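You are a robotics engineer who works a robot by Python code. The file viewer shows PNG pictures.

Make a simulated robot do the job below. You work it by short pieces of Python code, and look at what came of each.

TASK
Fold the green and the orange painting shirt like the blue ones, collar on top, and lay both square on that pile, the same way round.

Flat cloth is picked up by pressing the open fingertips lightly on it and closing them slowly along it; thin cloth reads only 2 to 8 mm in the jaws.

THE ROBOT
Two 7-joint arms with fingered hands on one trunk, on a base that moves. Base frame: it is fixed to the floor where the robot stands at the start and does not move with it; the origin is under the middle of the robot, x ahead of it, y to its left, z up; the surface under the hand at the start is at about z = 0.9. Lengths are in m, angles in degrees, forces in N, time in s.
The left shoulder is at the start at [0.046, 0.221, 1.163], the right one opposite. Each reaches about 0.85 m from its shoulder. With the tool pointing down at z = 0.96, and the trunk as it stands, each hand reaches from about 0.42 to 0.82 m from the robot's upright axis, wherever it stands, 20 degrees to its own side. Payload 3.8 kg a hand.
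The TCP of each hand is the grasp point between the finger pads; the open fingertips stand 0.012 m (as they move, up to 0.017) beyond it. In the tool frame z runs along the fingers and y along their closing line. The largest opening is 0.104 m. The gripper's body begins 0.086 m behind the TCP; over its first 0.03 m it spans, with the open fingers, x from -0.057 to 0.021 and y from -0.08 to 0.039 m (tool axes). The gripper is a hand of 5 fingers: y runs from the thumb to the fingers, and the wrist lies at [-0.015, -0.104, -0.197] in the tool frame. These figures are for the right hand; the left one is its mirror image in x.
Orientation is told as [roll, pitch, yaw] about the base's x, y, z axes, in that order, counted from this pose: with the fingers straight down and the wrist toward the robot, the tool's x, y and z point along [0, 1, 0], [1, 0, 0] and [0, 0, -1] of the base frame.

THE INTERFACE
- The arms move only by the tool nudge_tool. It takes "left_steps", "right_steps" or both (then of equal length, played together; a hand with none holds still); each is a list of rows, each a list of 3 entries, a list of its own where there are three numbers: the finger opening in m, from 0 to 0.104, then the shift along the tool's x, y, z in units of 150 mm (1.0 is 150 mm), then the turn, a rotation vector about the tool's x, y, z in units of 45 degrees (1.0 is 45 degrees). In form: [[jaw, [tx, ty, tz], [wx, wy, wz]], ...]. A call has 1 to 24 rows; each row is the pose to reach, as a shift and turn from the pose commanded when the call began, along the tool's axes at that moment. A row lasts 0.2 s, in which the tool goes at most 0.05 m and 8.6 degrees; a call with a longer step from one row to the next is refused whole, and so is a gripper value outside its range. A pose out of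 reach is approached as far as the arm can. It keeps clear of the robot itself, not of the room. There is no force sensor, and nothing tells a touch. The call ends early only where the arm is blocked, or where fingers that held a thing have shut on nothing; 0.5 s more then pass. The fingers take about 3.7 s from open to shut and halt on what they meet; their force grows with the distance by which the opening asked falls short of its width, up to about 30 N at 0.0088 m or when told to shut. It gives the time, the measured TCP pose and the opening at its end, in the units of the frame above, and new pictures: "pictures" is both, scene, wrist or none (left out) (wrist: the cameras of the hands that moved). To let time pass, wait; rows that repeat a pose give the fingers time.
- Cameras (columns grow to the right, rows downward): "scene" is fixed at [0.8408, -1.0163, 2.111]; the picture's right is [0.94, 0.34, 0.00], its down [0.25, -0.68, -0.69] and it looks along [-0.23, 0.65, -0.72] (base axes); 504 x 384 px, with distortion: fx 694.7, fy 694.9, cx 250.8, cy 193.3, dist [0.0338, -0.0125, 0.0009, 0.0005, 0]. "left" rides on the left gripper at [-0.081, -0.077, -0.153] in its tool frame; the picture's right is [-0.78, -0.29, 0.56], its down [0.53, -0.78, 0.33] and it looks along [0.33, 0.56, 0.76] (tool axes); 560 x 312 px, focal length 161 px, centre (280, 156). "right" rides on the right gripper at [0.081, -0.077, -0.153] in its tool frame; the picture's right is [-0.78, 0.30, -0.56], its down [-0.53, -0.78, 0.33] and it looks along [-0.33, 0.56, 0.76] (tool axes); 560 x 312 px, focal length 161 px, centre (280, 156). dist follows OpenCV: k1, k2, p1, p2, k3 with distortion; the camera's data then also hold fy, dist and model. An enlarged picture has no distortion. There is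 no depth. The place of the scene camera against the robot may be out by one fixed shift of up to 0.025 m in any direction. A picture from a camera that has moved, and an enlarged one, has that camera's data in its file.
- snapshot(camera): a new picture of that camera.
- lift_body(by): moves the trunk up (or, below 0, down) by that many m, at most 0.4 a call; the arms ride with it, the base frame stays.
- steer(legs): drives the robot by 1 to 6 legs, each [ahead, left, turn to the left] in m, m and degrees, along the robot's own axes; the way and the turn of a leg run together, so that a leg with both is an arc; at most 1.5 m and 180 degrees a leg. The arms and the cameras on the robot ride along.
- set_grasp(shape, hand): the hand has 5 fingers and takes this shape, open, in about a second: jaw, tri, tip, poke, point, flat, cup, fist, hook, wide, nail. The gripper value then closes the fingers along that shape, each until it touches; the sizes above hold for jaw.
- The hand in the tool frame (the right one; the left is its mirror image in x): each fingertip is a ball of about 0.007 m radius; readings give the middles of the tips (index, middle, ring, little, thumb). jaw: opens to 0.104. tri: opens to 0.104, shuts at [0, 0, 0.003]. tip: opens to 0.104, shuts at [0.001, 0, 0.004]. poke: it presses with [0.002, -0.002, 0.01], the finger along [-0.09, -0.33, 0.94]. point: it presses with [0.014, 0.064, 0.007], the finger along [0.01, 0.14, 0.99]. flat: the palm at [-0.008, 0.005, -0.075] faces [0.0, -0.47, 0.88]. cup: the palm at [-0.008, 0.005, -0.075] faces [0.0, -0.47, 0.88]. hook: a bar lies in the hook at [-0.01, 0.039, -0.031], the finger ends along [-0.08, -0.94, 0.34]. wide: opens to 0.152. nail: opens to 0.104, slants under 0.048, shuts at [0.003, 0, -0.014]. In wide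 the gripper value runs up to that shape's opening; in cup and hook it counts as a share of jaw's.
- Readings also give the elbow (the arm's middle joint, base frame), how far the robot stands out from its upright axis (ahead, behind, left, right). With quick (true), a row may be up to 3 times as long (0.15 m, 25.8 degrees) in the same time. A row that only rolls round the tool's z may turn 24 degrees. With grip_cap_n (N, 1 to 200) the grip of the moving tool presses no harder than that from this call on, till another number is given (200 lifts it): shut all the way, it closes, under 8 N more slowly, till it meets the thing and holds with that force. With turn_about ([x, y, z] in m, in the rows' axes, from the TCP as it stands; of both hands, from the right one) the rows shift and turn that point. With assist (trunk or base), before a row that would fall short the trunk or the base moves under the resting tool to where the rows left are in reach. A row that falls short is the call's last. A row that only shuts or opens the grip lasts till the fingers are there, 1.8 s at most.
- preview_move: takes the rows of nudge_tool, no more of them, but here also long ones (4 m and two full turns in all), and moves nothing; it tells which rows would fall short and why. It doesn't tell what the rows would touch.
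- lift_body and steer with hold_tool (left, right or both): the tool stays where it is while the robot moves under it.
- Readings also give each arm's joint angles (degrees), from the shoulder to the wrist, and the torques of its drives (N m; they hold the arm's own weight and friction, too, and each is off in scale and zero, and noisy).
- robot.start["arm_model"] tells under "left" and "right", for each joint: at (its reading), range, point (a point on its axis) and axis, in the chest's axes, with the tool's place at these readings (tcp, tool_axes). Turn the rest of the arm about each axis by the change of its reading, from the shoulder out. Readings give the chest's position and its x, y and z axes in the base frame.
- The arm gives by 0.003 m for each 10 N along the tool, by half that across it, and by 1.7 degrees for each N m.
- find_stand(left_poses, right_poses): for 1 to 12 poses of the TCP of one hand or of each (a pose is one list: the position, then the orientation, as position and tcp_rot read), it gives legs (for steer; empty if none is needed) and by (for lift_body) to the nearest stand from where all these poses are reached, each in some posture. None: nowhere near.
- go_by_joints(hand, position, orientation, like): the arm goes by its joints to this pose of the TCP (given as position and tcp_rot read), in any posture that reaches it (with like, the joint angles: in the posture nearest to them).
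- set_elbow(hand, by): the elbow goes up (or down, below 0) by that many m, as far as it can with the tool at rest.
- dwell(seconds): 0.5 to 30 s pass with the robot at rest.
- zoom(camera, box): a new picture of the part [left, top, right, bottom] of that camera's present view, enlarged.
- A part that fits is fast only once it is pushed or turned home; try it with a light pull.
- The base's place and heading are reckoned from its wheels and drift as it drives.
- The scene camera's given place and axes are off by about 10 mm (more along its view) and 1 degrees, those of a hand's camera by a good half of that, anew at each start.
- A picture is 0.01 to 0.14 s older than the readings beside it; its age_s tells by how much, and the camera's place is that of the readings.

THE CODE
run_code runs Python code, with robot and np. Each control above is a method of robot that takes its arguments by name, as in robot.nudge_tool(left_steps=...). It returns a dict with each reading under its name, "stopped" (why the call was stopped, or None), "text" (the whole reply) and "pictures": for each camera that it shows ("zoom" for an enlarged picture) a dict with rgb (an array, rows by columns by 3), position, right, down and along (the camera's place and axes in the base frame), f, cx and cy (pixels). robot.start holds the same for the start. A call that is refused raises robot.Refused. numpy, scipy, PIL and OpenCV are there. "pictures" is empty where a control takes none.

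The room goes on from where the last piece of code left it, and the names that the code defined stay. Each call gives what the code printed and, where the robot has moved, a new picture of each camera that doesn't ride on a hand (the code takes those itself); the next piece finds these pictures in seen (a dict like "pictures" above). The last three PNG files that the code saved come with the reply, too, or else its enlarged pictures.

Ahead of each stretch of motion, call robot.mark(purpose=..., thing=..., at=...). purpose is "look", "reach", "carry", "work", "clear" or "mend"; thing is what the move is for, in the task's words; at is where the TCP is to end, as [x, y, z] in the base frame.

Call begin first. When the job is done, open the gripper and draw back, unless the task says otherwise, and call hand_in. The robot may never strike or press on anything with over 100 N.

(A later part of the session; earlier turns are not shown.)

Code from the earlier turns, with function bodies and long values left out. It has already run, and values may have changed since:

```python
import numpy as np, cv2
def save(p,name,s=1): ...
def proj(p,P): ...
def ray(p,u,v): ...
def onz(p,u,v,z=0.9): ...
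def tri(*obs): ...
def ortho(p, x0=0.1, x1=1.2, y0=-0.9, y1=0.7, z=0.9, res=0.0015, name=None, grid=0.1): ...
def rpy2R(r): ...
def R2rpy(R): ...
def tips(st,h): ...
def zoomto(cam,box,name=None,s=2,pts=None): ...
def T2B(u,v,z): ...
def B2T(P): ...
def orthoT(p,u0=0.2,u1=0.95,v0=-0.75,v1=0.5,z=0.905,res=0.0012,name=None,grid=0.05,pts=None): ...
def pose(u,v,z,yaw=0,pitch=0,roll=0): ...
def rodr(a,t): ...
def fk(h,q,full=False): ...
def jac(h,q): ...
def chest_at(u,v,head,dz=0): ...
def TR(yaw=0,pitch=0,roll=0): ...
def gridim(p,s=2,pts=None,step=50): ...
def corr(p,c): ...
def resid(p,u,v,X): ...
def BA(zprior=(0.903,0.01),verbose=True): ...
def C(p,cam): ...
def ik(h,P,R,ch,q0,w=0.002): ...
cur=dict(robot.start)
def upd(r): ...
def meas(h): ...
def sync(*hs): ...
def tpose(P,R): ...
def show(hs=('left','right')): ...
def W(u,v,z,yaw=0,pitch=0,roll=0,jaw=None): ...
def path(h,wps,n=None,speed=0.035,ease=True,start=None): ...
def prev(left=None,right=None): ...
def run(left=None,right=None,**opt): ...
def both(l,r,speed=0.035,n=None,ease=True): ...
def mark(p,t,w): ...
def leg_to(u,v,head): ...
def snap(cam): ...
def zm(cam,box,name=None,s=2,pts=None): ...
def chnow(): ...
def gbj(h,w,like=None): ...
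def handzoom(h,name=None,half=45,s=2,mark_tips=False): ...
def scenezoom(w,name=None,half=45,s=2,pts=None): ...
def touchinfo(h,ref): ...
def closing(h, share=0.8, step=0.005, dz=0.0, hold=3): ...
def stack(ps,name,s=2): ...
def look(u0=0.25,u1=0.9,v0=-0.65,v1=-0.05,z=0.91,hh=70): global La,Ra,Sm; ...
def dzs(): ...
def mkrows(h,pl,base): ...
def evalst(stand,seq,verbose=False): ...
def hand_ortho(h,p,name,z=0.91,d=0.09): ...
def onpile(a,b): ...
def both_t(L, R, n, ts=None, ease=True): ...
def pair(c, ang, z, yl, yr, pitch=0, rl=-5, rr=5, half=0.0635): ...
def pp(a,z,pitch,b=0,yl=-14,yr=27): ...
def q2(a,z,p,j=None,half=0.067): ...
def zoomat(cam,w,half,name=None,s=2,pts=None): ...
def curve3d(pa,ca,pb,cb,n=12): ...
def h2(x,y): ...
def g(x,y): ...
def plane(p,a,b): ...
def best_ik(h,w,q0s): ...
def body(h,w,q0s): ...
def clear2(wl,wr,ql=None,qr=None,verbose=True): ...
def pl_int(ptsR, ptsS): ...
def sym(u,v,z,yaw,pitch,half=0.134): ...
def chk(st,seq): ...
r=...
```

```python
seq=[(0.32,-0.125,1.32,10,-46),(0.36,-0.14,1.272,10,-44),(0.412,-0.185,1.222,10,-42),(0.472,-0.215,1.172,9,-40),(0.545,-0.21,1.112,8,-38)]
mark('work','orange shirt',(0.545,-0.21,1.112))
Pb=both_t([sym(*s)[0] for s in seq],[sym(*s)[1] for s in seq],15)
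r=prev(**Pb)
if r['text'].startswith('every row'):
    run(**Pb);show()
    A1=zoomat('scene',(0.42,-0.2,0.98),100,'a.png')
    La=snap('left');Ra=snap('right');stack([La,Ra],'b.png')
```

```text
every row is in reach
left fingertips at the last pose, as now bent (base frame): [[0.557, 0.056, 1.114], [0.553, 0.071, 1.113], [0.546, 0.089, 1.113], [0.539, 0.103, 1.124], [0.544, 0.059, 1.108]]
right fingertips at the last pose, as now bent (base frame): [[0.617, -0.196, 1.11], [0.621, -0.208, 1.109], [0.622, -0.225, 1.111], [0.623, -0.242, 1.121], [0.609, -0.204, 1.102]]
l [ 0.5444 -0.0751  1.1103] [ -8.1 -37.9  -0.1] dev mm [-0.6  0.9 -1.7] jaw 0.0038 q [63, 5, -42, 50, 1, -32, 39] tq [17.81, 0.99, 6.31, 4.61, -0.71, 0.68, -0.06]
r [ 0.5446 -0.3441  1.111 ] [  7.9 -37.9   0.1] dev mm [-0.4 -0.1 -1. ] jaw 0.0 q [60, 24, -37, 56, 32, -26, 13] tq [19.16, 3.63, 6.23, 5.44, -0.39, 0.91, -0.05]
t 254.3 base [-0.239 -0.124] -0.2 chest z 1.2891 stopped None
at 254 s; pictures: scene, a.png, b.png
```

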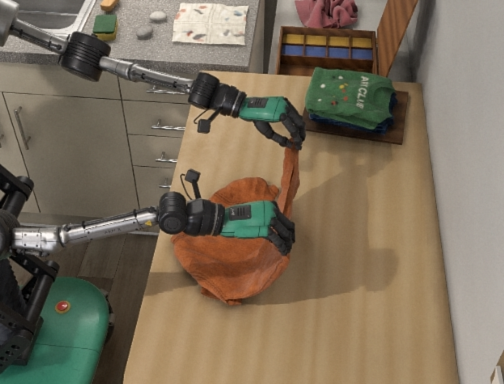

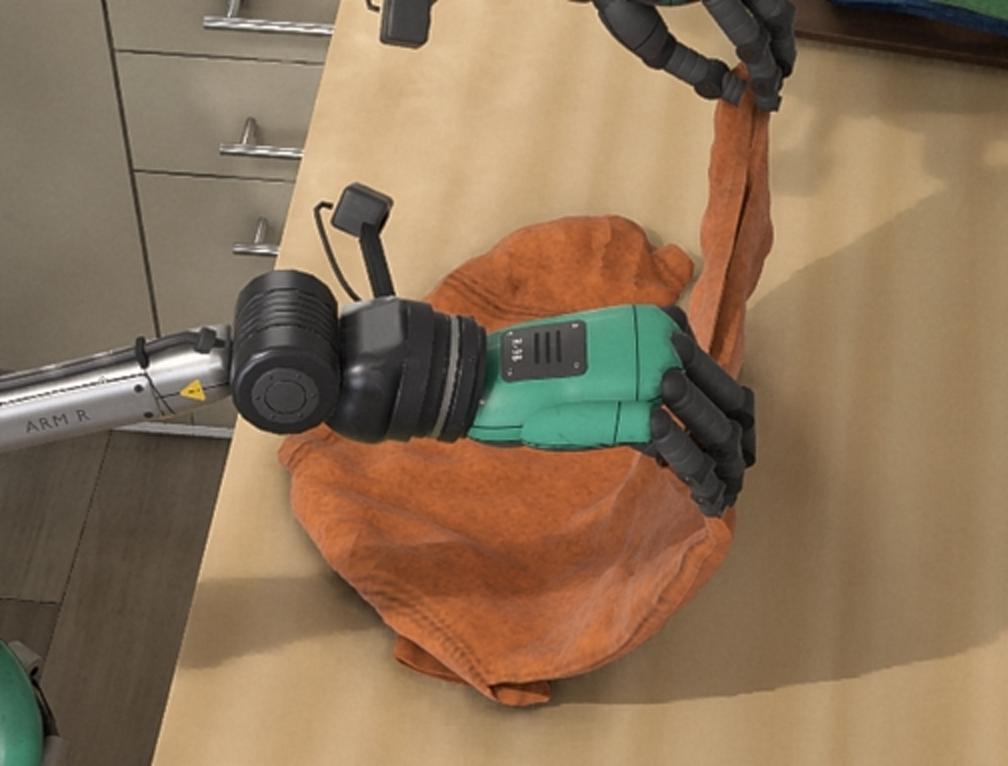

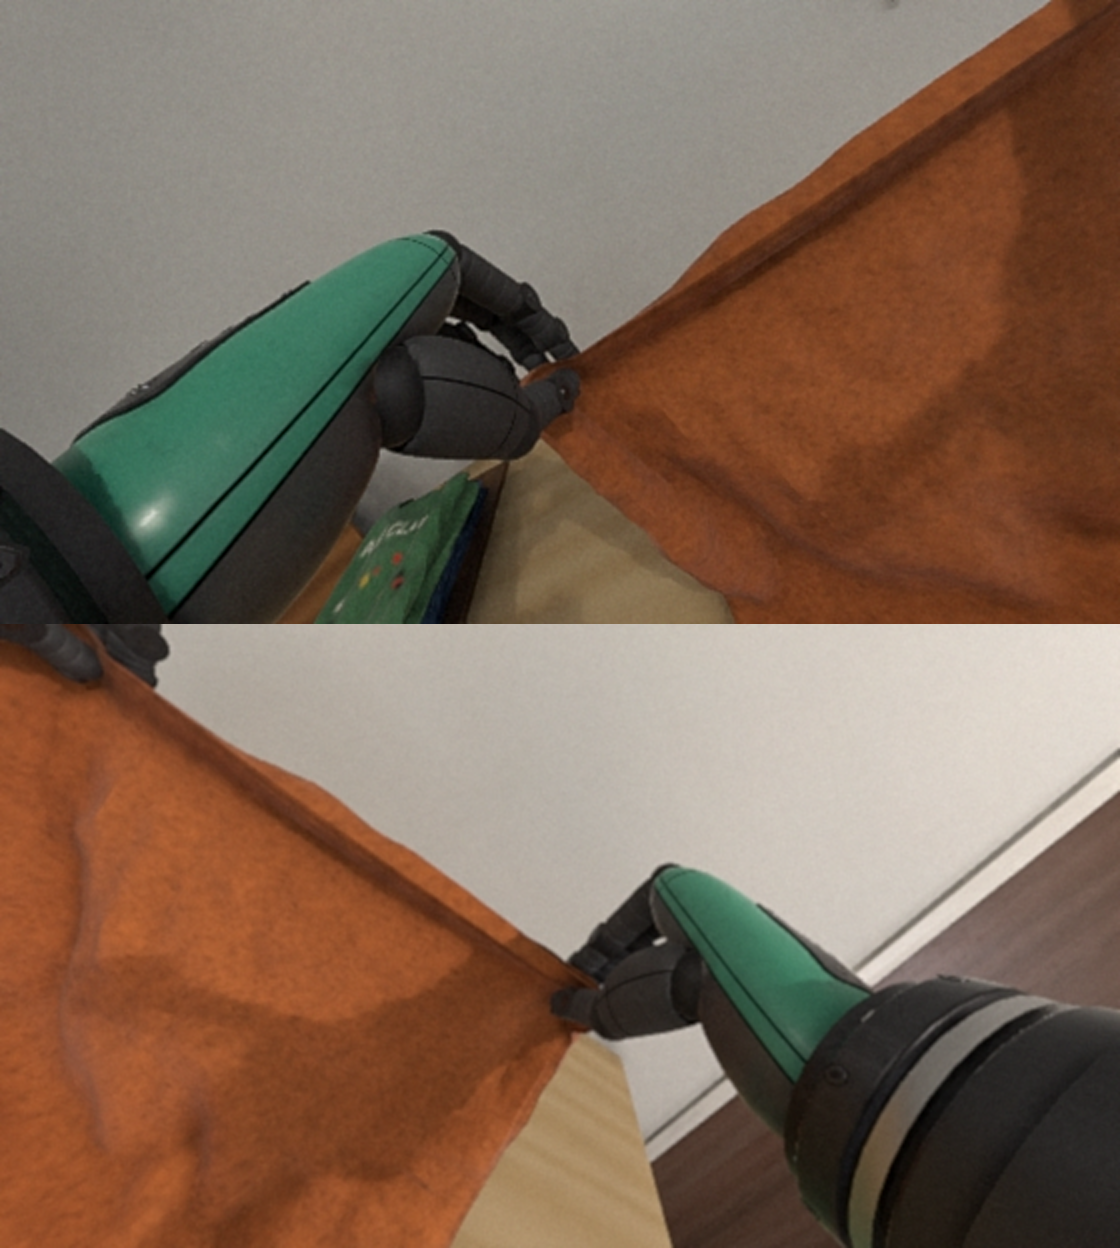

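```python
A1=zoomat('scene',(0.40,-0.35,0.91),32,'a.png')
A2=zoomat('scene',(0.42,-0.03,0.91),32,'b.png')
S=snap('scene');A3=zoomat('scene',(0.42,-0.2,0.91),85)
orthoT(A3,u0=0.23,u1=0.65,v0=-0.45,v1=0.08,z=0.91,res=0.0007,name='c.png');
```

```text
at 254 s; pictures: a.png, b.png, c.png
```

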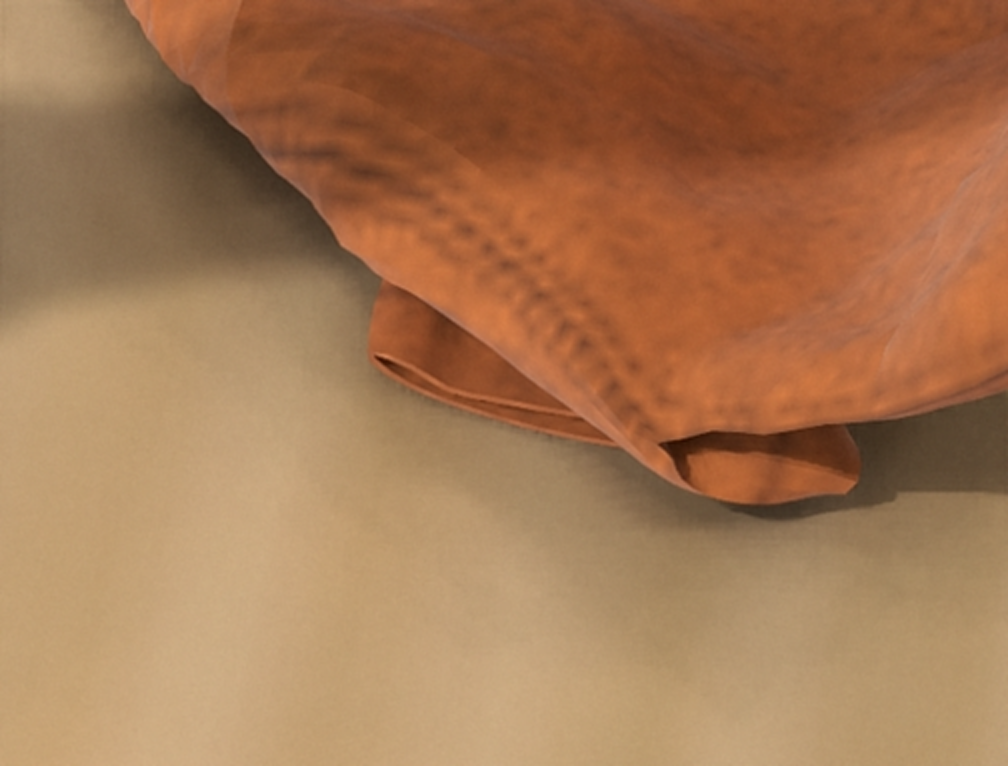

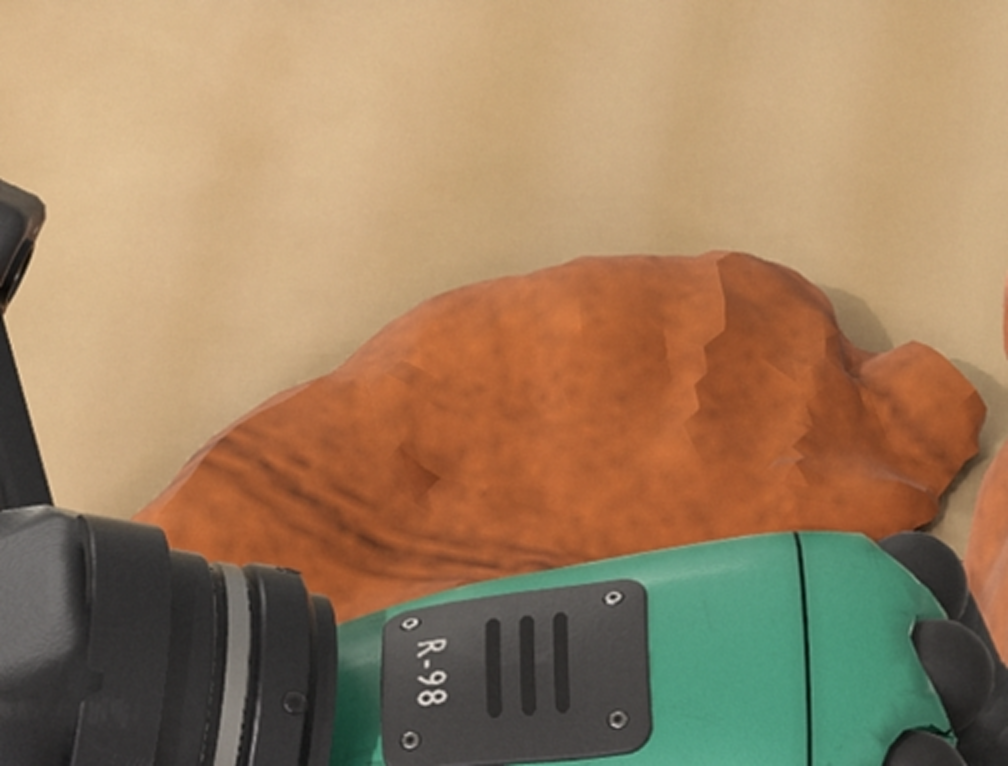

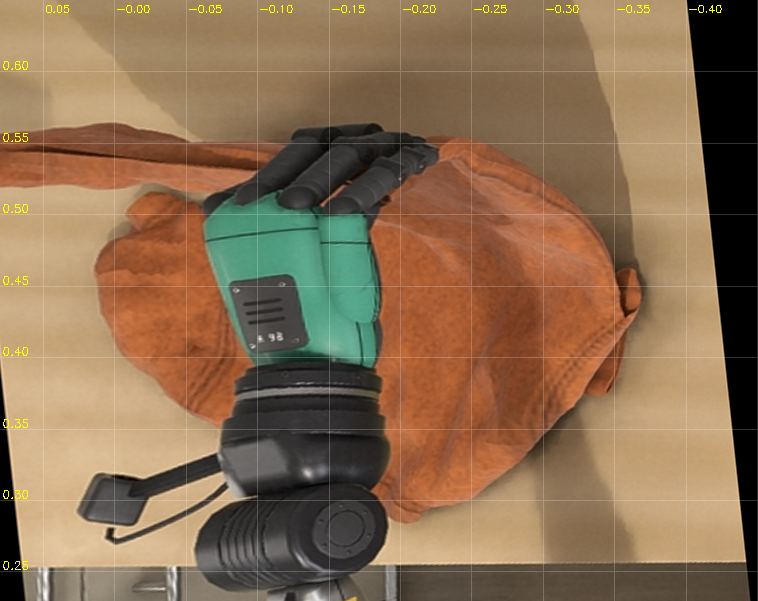

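```python
mark('work','orange shirt',(0.755,-0.18,0.93))
r=upd(robot.steer(legs=[leg_to(0.0,-0.175,0)],hold_tool='both'));sync();show()
if not r['stopped']:
    seq=[(0.62,-0.195,1.07,7,-30),(0.725,-0.18,1.015,5,-18)]
    Pb=both_t([sym(*s)[0] for s in seq],[sym(*s)[1] for s in seq],9)
    r=prev(**Pb)
    if r['text'].startswith('every row'):
        run(**Pb);show()
        look(0.23,0.85,-0.5,0.1,hh=100)
```

```text
l [ 0.5441 -0.0738  1.1102] [ -8.4 -37.9   0.3] dev mm [0. 0. 0.] jaw 0.0038 q [27, 34, -36, 123, -4, -61, 46] tq [9.69, 4.15, 8.32, 3.71, -1.18, 0.43, -0.03]
r [ 0.545  -0.3427  1.1107] [  8.  -37.9   0.1] dev mm [0. 0. 0.] jaw 0.0 q [18, 42, -22, 126, 7, -53, 41] tq [10.9, 4.64, 7.32, 4.29, -0.84, 0.48, -0.11]
t 259.9 base [-0.003 -0.175] 0.0 chest z 1.2885 stopped None
every row is in reach
left fingertips at the last pose, as now bent (base frame): [[0.725, 0.128, 1.015], [0.719, 0.144, 1.015], [0.713, 0.161, 1.017], [0.708, 0.175, 1.029], [0.711, 0.131, 1.014]]
right fingertips at the last pose, as now bent (base frame): [[0.783, -0.123, 1.012], [0.786, -0.136, 1.012], [0.787, -0.152, 1.015], [0.791, -0.168, 1.027], [0.772, -0.13, 1.008]]
l [ 0.7241 -0.0465  1.0155] [ -4.9 -18.1  -0. ] dev mm [-0.9 -0.5  0.5] jaw 0.0038 q [56, 15, -41, 61, 18, -49, 28] tq [15.96, 2.85, 7.08, 4.6, -0.82, 0.6, 0.04]
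r [ 0.7241 -0.313   1.0156] [  5.  -18.    0.1] dev mm [-0.9  1.   0.6] jaw 0.0 q [54, 16, -36, 62, 19, -49, 23] tq [18.54, 1.96, 5.19, 5.99, -0.52, 0.69, -0.06]
t 263.2 base [-0.003 -0.175] 0.0 chest z 1.2885 stopped None
at 263 s; pictures: scene, c.png, a.png, b.png
```

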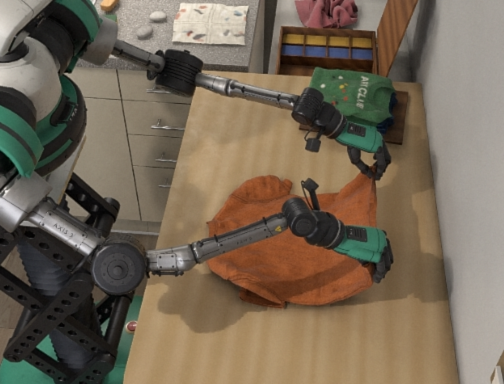

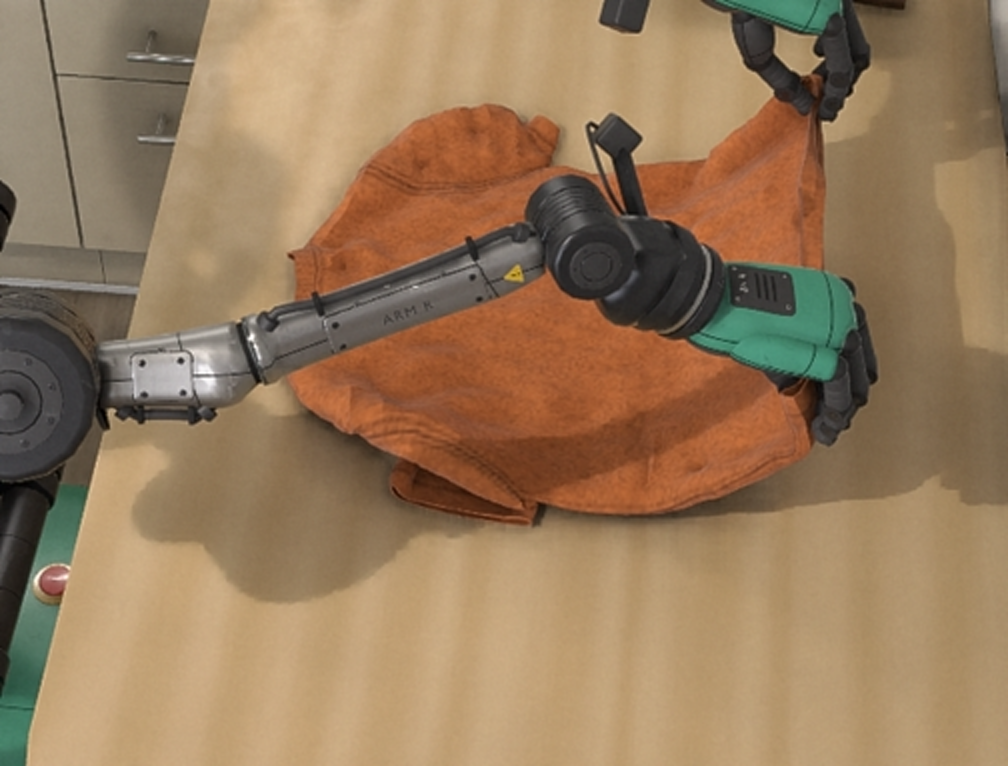

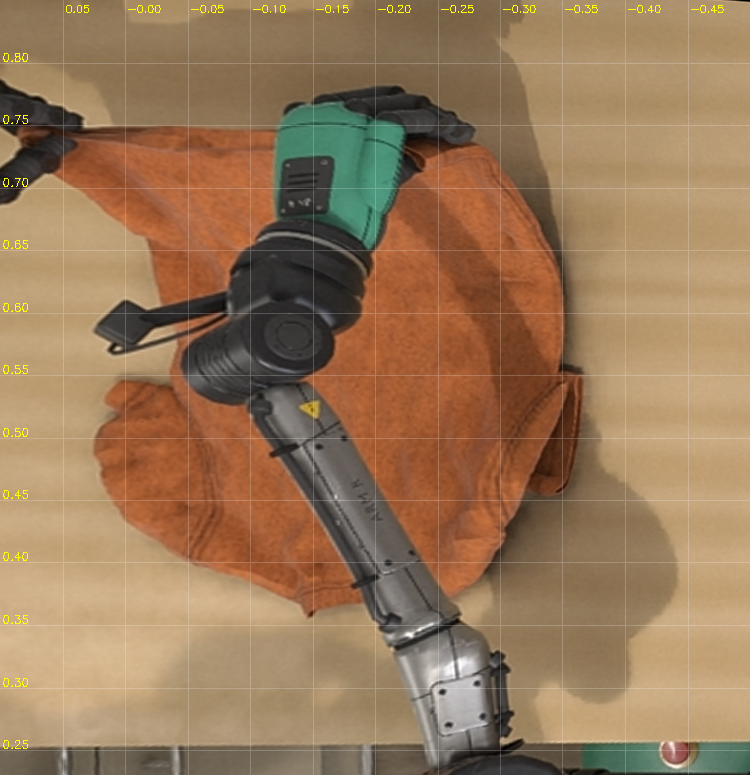

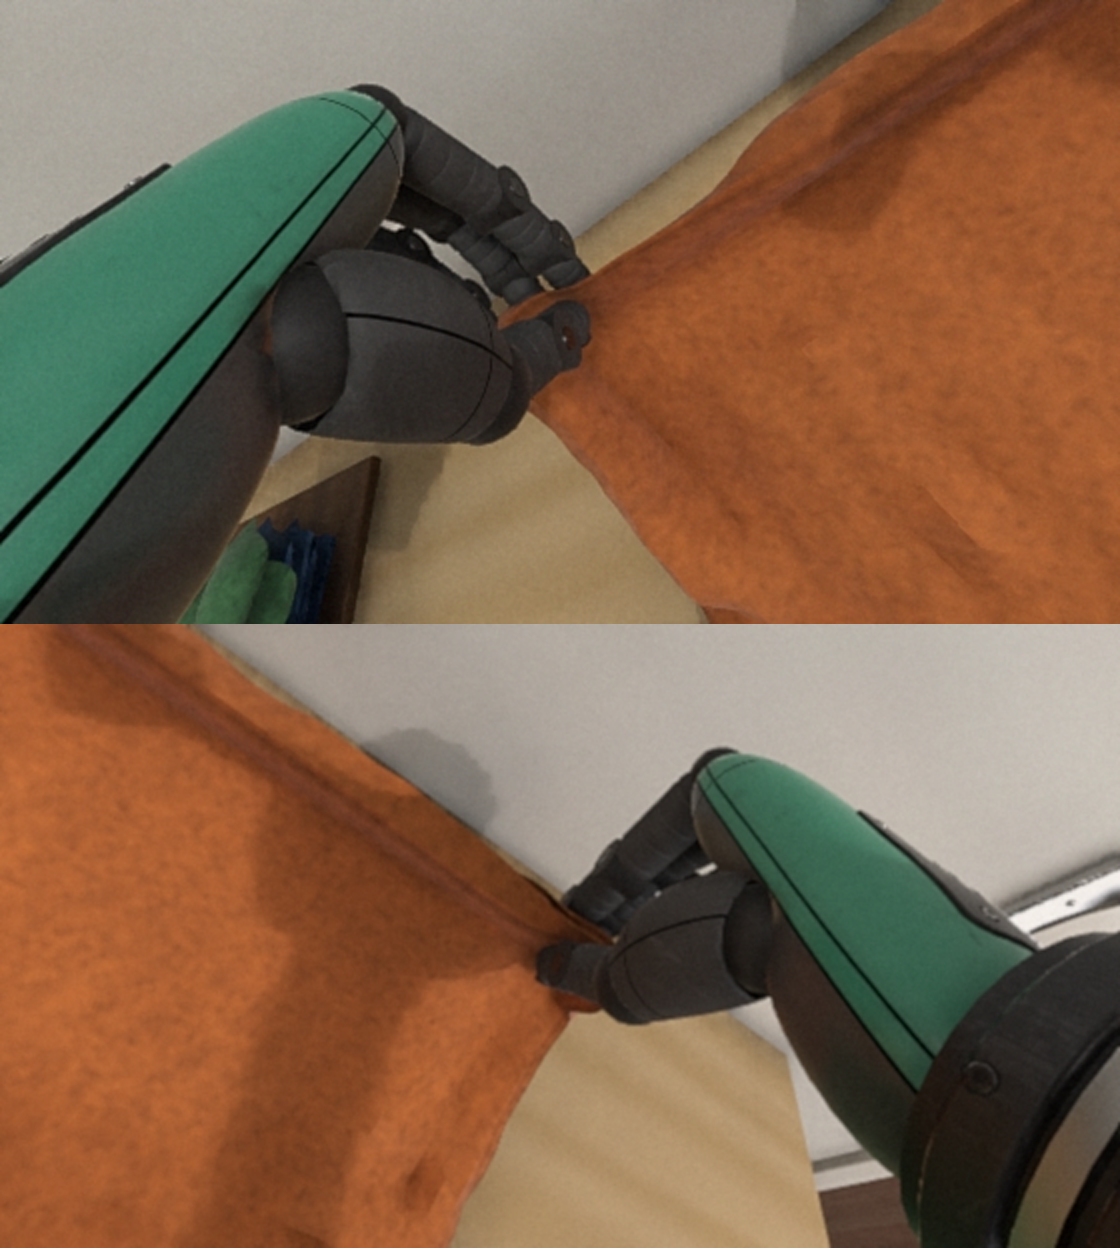

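```python
vc=-0.19
seqR={'left':[(0.775,vc-0.15,0.915,-50,0),(0.775,vc-0.09,0.975,-65,0),(0.775,vc-0.03,0.93,-80,0)],
      'right':[(0.49,vc-0.165,0.915,80,0),(0.47,vc-0.245,0.915,80,0),(0.47,vc-0.09,1.04,80,-10),(0.47,vc+0.055,0.935,80,-20)]}
for st in [(0.05,-0.19,0,0.0),(0.05,-0.19,-15,0.0),(0.05,-0.19,-25,0.0),(0.05,-0.27,0,0.0),(0.05,-0.27,-15,0.0),(0.05,-0.24,-20,-0.05),(0.05,-0.19,-30,-0.05),(0.05,-0.30,-10,-0.05)]:
    print(st,evalst(st,seqR))
print(evalst((0.05,-0.24,-20,-0.02),seqR,True))
```

```text
(0.05, -0.19, 0, 0.0) [('left', np.float64(0.077), 4), ('right', np.float64(0.0), 26)]
(0.05, -0.19, -15, 0.0) [('left', np.float64(0.012), 9), ('right', np.float64(0.0), 40)]
(0.05, -0.19, -25, 0.0) [('left', np.float64(0.0), 41), ('right', np.float64(0.0), 31)]
(0.05, -0.27, 0, 0.0) [('left', np.float64(0.063), 9), ('right', np.float64(0.0), 27)]
(0.05, -0.27, -15, 0.0) [('left', np.float64(0.001), 13), ('right', np.float64(0.0), 32)]
(0.05, -0.24, -20, -0.05) [('left', np.float64(0.0), 35), ('right', np.float64(0.0), 30)]
(0.05, -0.19, -30, -0.05) [('left', np.float64(0.0), 39), ('right', np.float64(0.0), 25)]
(0.05, -0.3, -10, -0.05) [('left', np.float64(0.018), 9), ('right', np.float64(0.0), 33)]
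  l (0.775, -0.33999999999999997, 0.915, -50, 0) err 0.000 0.0 mar 46 j2 [82, 23, -62, 50, 71, -61, -10] elb [0.46, -0.05, 1.08]
  l (0.775, -0.28, 0.975, -65, 0) err 0.000 0.0 mar 43 j6 [87, 29, -59, 48, 86, -71, -33] elb [0.46, -0.02, 1.11]
  l (0.775, -0.22, 0.93, -80, 0) err 0.000 0.0 mar 34 j4 [84, 30, -55, 37, 92, -78, -60] elb [0.46, -0.02, 1.1]
  r (0.49, -0.355, 0.915, 80, 0) err 0.000 0.0 mar 43 j6 [78, 27, -71, 93, 97, -71, -40] elb [0.23, -0.65, 1.06]
  r (0.47, -0.435, 0.915, 80, 0) err 0.000 0.0 mar 41 j6 [77, 39, -69, 97, 102, -73, -48] elb [0.18, -0.7, 1.07]
  r (0.47, -0.28, 1.04, 80, -10) err 0.000 0.0 mar 45 j6 [86, 23, -65, 98, 104, -70, -28] elb [0.25, -0.64, 1.1]
  r (0.47, -0.135, 0.935, 80, -20) err 0.000 0.0 mar 30 j2 [72, 7, -74, 93, 88, -50, -27] elb [0.27, -0.56, 1.03]
[('left', np.float64(0.0), 35), ('right', np.float64(0.0), 30)]
at 263 s; pictures: none, as the robot has not moved
```

```python
A1=zm('scene',[0,130,230,384],'a.png')
for st in [(0.03,-0.19,-25,0.0),(0.02,-0.19,-28,0.0),(0.02,-0.21,-28,0.03),(0.0,-0.19,-32,0.0),(0.0,-0.19,-35,0.03)]:
    print(st,evalst(st,seqR))
print(cur['stands out'], robot.start['stands out'])
```

```text
(0.03, -0.19, -25, 0.0) [('left', np.float64(0.0), 25), ('right', np.float64(0.0), 29)]
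(0.02, -0.19, -28, 0.0) [('left', np.float64(0.0), 25), ('right', np.float64(0.0), 24)]
(0.02, -0.21, -28, 0.03) [('left', np.float64(0.0), 26), ('right', np.float64(0.0), 21)]
(0.0, -0.19, -32, 0.0) [('left', np.float64(0.001), 13), ('right', np.float64(0.0), 15)]
(0.0, -0.19, -35, 0.03) [('left', np.float64(0.0), 26), ('right', np.float64(0.0), 10)]
[0.76, 0.38, 0.35, 0.36] [0.66, 0.32, 0.42, 0.57]
at 263 s; pictures: a.png
```

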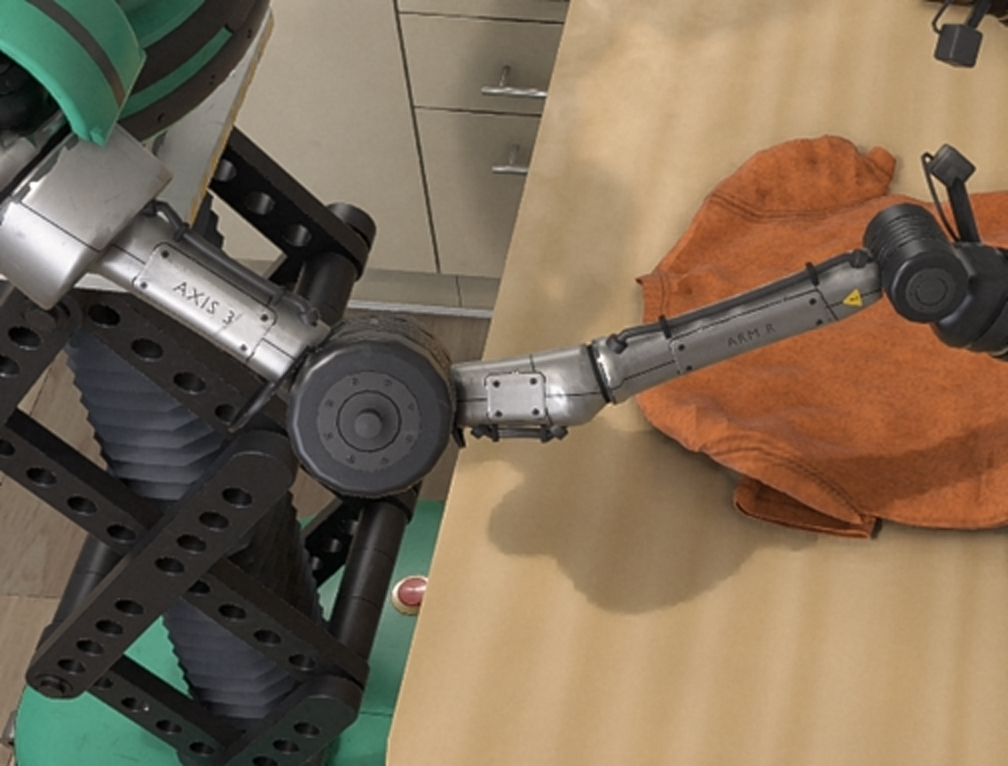

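```python
for nm,a,b in [('upper joints',(350,220),(258,465)),('plate',(268,15),(165,260)),('lower',(410,490),(335,710))]:
    for z in np.arange(0.3,1.15,0.01):
        p,q=B2T(onz(A1,*h2(*a),z)),B2T(onz(A1,*h2(*b),z))
        if abs((p[1]+q[1])/2+0.175)<0.005: print(nm,p.round(3),q.round(3))
```

```text
upper joints [ 0.099 -0.046  0.84 ] [ 0.092 -0.3    0.84 ]
plate [ 0.072 -0.055  1.07 ] [ 0.07  -0.304  1.07 ]
lower [ 0.106 -0.051  0.47 ] [ 0.093 -0.29   0.47 ]
lower [ 0.109 -0.058  0.48 ] [ 0.096 -0.295  0.48 ]
at 263 s; pictures: none, as the robot has not moved
```

```python
mark('work','orange shirt',(0.772,-0.185,0.925))
Pb=both_t(*[[sym(0.745,-0.183,1.0,4,-16)[i]] for i in (0,1)],2)
r=upd(robot.lift_body(by=-0.07));sync();show()
seq=[(0.755,-0.184,0.938,3,-14),(0.773,-0.186,0.924,2,-10)]
Pb=both_t([sym(*s)[0] for s in seq],[sym(*s)[1] for s in seq],4)
r=prev(**Pb)
if r['text'].startswith('every row'):
    run(**Pb);show()
    look(0.23,0.88,-0.5,0.1,hh=70)
```

```text
l [ 0.725  -0.0459  0.9473] [ -4.8 -17.8  -0.2] dev mm [0. 0. 0.] jaw 0.0038 q [50, 8, -25, 67, 9, -54, 18] tq [15.29, 1.27, 5.16, 5.51, -0.71, 0.85, 0.05]
r [ 0.7245 -0.3135  0.9468] [  5.1 -17.8   0. ] dev mm [0. 0. 0.] jaw 0.0 q [50, 10, -23, 68, 11, -54, 15] tq [17.71, 0.58, 3.71, 6.76, -0.48, 0.76, -0.03]
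t 264.7 base [-0.003 -0.175] 0.0 chest z 1.2174 stopped None
every row is in reach
left fingertips at the last pose, as now bent (base frame): [[0.773, 0.135, 0.92], [0.768, 0.15, 0.921], [0.76, 0.167, 0.923], [0.756, 0.181, 0.935], [0.759, 0.137, 0.921]]
right fingertips at the last pose, as now bent (base frame): [[0.831, -0.118, 0.919], [0.834, -0.131, 0.919], [0.835, -0.147, 0.922], [0.839, -0.162, 0.934], [0.82, -0.124, 0.917]]
l [ 0.7728 -0.0528  0.9229] [ -2.1 -10.1  -0.1] dev mm [-0.2 -0.8 -1.1] jaw 0.0038 q [74, -3, -28, 19, 14, -41, 15] tq [17.76, 1.95, 3.24, 5.31, -0.57, 0.69, -0.02]
r [ 0.7735 -0.321   0.9214] [  1.8 -10.1  -0.1] dev mm [ 0.5 -1.  -2.6] jaw 0.0 q [71, 1, -26, 26, 16, -44, 12] tq [20.54, 0.65, 2.32, 5.97, -0.36, 0.61, -0.11]
t 267.1 base [-0.003 -0.175] 0.0 chest z 1.2176 stopped None
at 267 s; pictures: scene, c.png, a.png, b.png
```

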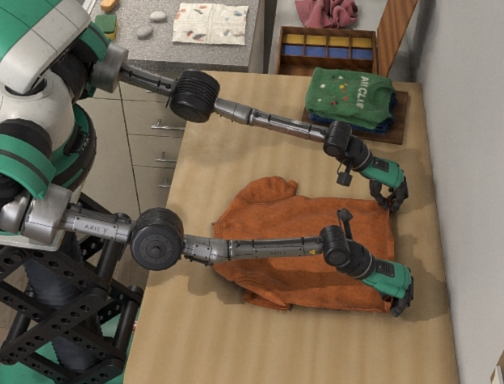

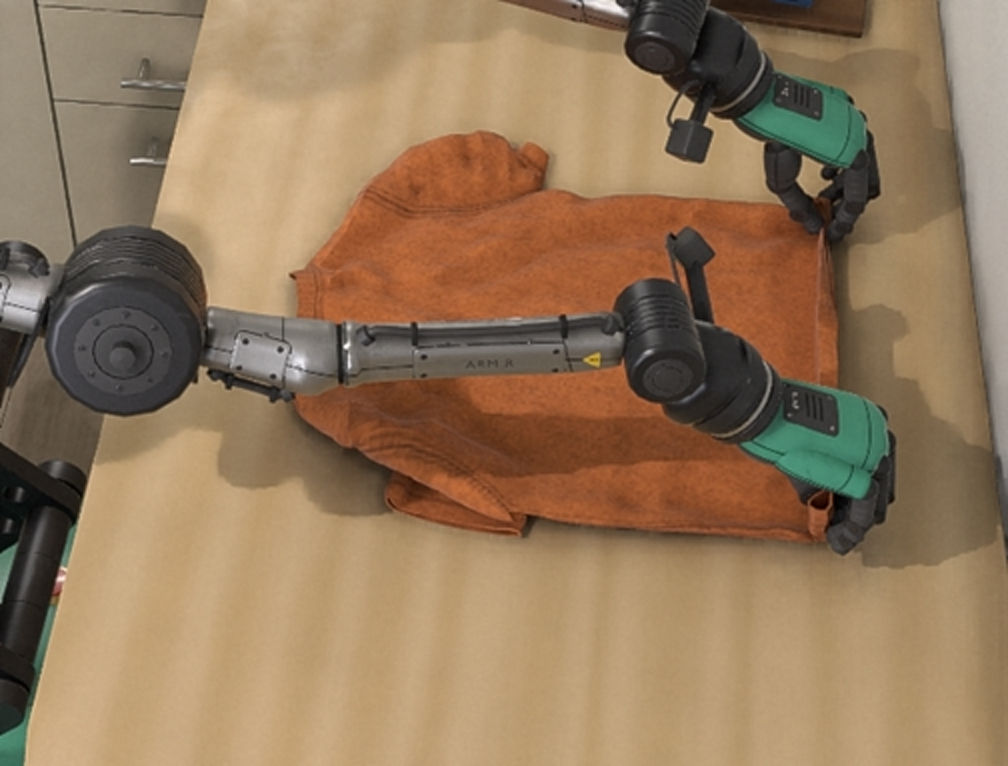

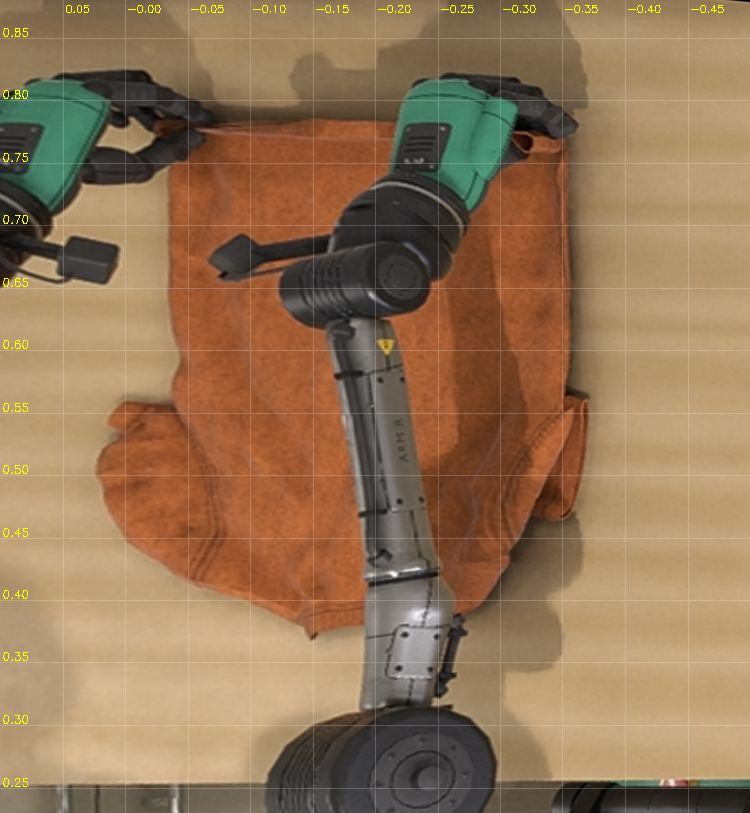

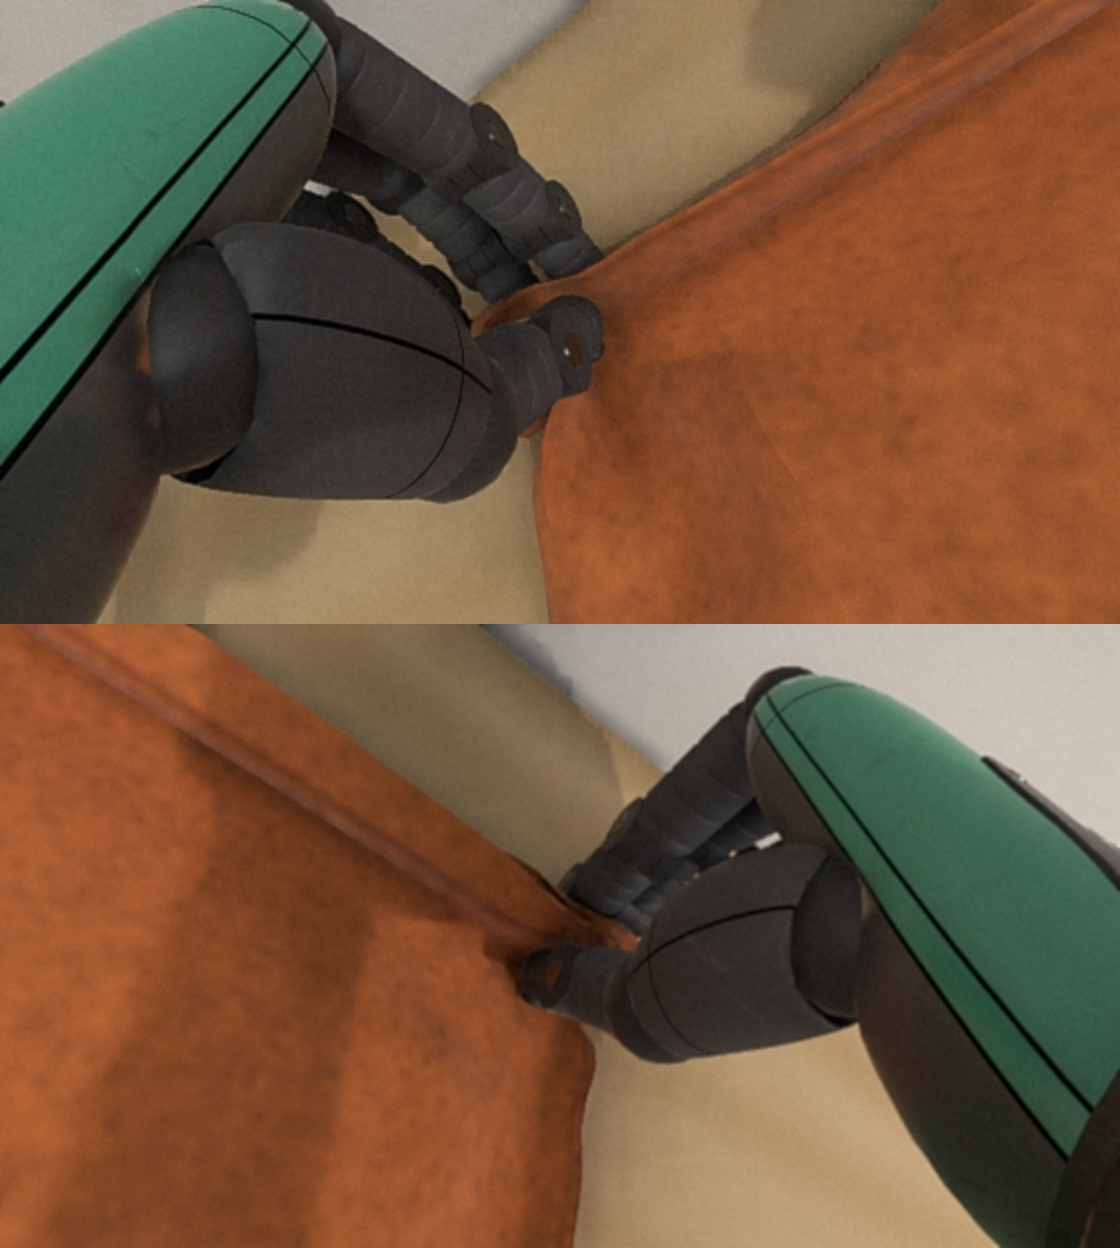

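```python
def symj(u,v,z,yaw,pitch,j,half=0.134):
    a,b=sym(u,v,z,yaw,pitch,half);a[6]=b[6]=j;return a,b
mark('clear','orange shirt',(0.80,-0.186,0.99))
seq=[(0.782,-0.186,0.927,2,-15,0.02),(0.794,-0.186,0.93,2,-20,0.02),(0.807,-0.186,0.931,2,-24,0.02),(0.816,-0.186,0.936,2,-27,0.02),(0.815,-0.186,0.96,2,-28,0.025),(0.80,-0.186,0.99,2,-27,0.03)]
Pb=dict(left=[symj(*s)[0] for s in seq],right=[symj(*s)[1] for s in seq])
r=prev(**Pb)
if r['text'].startswith('every row'):
    run(**Pb);show()
    look(0.3,0.88,-0.5,0.1,hh=110)
```

```text
left hand would fall short: row 4 (row 4: the arm is stretched; short by 0.008 m and 2.0 degrees; another posture of the arm reaches the last pose; with assist the robot looks for a place from which the rows are in reach)
left fingertips at the last pose, as now bent (base frame): [[0.799, 0.141, 0.99], [0.794, 0.156, 0.99], [0.785, 0.173, 0.99], [0.778, 0.187, 1.002], [0.786, 0.143, 0.986]]
right fingertips at the last pose, as now bent (base frame): [[0.858, -0.111, 0.986], [0.86, -0.124, 0.986], [0.861, -0.14, 0.988], [0.862, -0.157, 1.0], [0.847, -0.117, 0.98]]
at 267 s; pictures: scene
```

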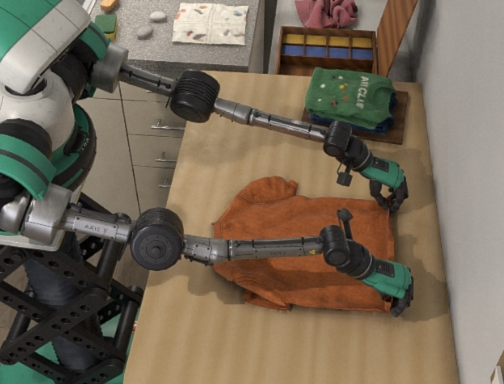

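```python
seq=[(0.781,-0.186,0.927,2,-16,0.02),(0.792,-0.186,0.93,2,-22,0.02),(0.802,-0.186,0.931,2,-27,0.02),(0.81,-0.186,0.936,2,-31,0.02),(0.81,-0.186,0.96,2,-32,0.025),(0.795,-0.186,0.99,2,-28,0.03)]
Pb=dict(left=[symj(*s)[0] for s in seq],right=[symj(*s)[1] for s in seq])
r=prev(**Pb)
if r['text'].startswith('every row'):
    run(**Pb);show()
    look(0.3,0.88,-0.5,0.1,hh=110)
```

```text
every row is in reach
left fingertips at the last pose, as now bent (base frame): [[0.794, 0.14, 0.99], [0.789, 0.155, 0.99], [0.78, 0.172, 0.991], [0.773, 0.186, 1.002], [0.781, 0.142, 0.986]]
right fingertips at the last pose, as now bent (base frame): [[0.853, -0.112, 0.986], [0.856, -0.125, 0.986], [0.856, -0.142, 0.988], [0.857, -0.158, 0.999], [0.843, -0.118, 0.98]]
l [ 0.794  -0.053   0.9895] [ -2.1 -28.2   0.1] dev mm [-1.  -1.  -0.5] jaw 0.0304 q [64, 6, -33, 47, 5, -38, 29] tq [17.29, 1.02, 5.14, 5.5, -0.5, 0.9, 0.04]
r [ 0.7948 -0.32    0.9892] [  1.7 -28.2   0.2] dev mm [-0.2 -0.  -0.8] jaw 0.0293 q [61, 7, -27, 49, 7, -38, 22] tq [20.18, -0.49, 3.36, 6.47, -0.16, 0.97, -0.08]
t 269.6 base [-0.003 -0.175] 0.0 chest z 1.2179 stopped None
at 270 s; pictures: scene, c.png, a.png, b.png
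```

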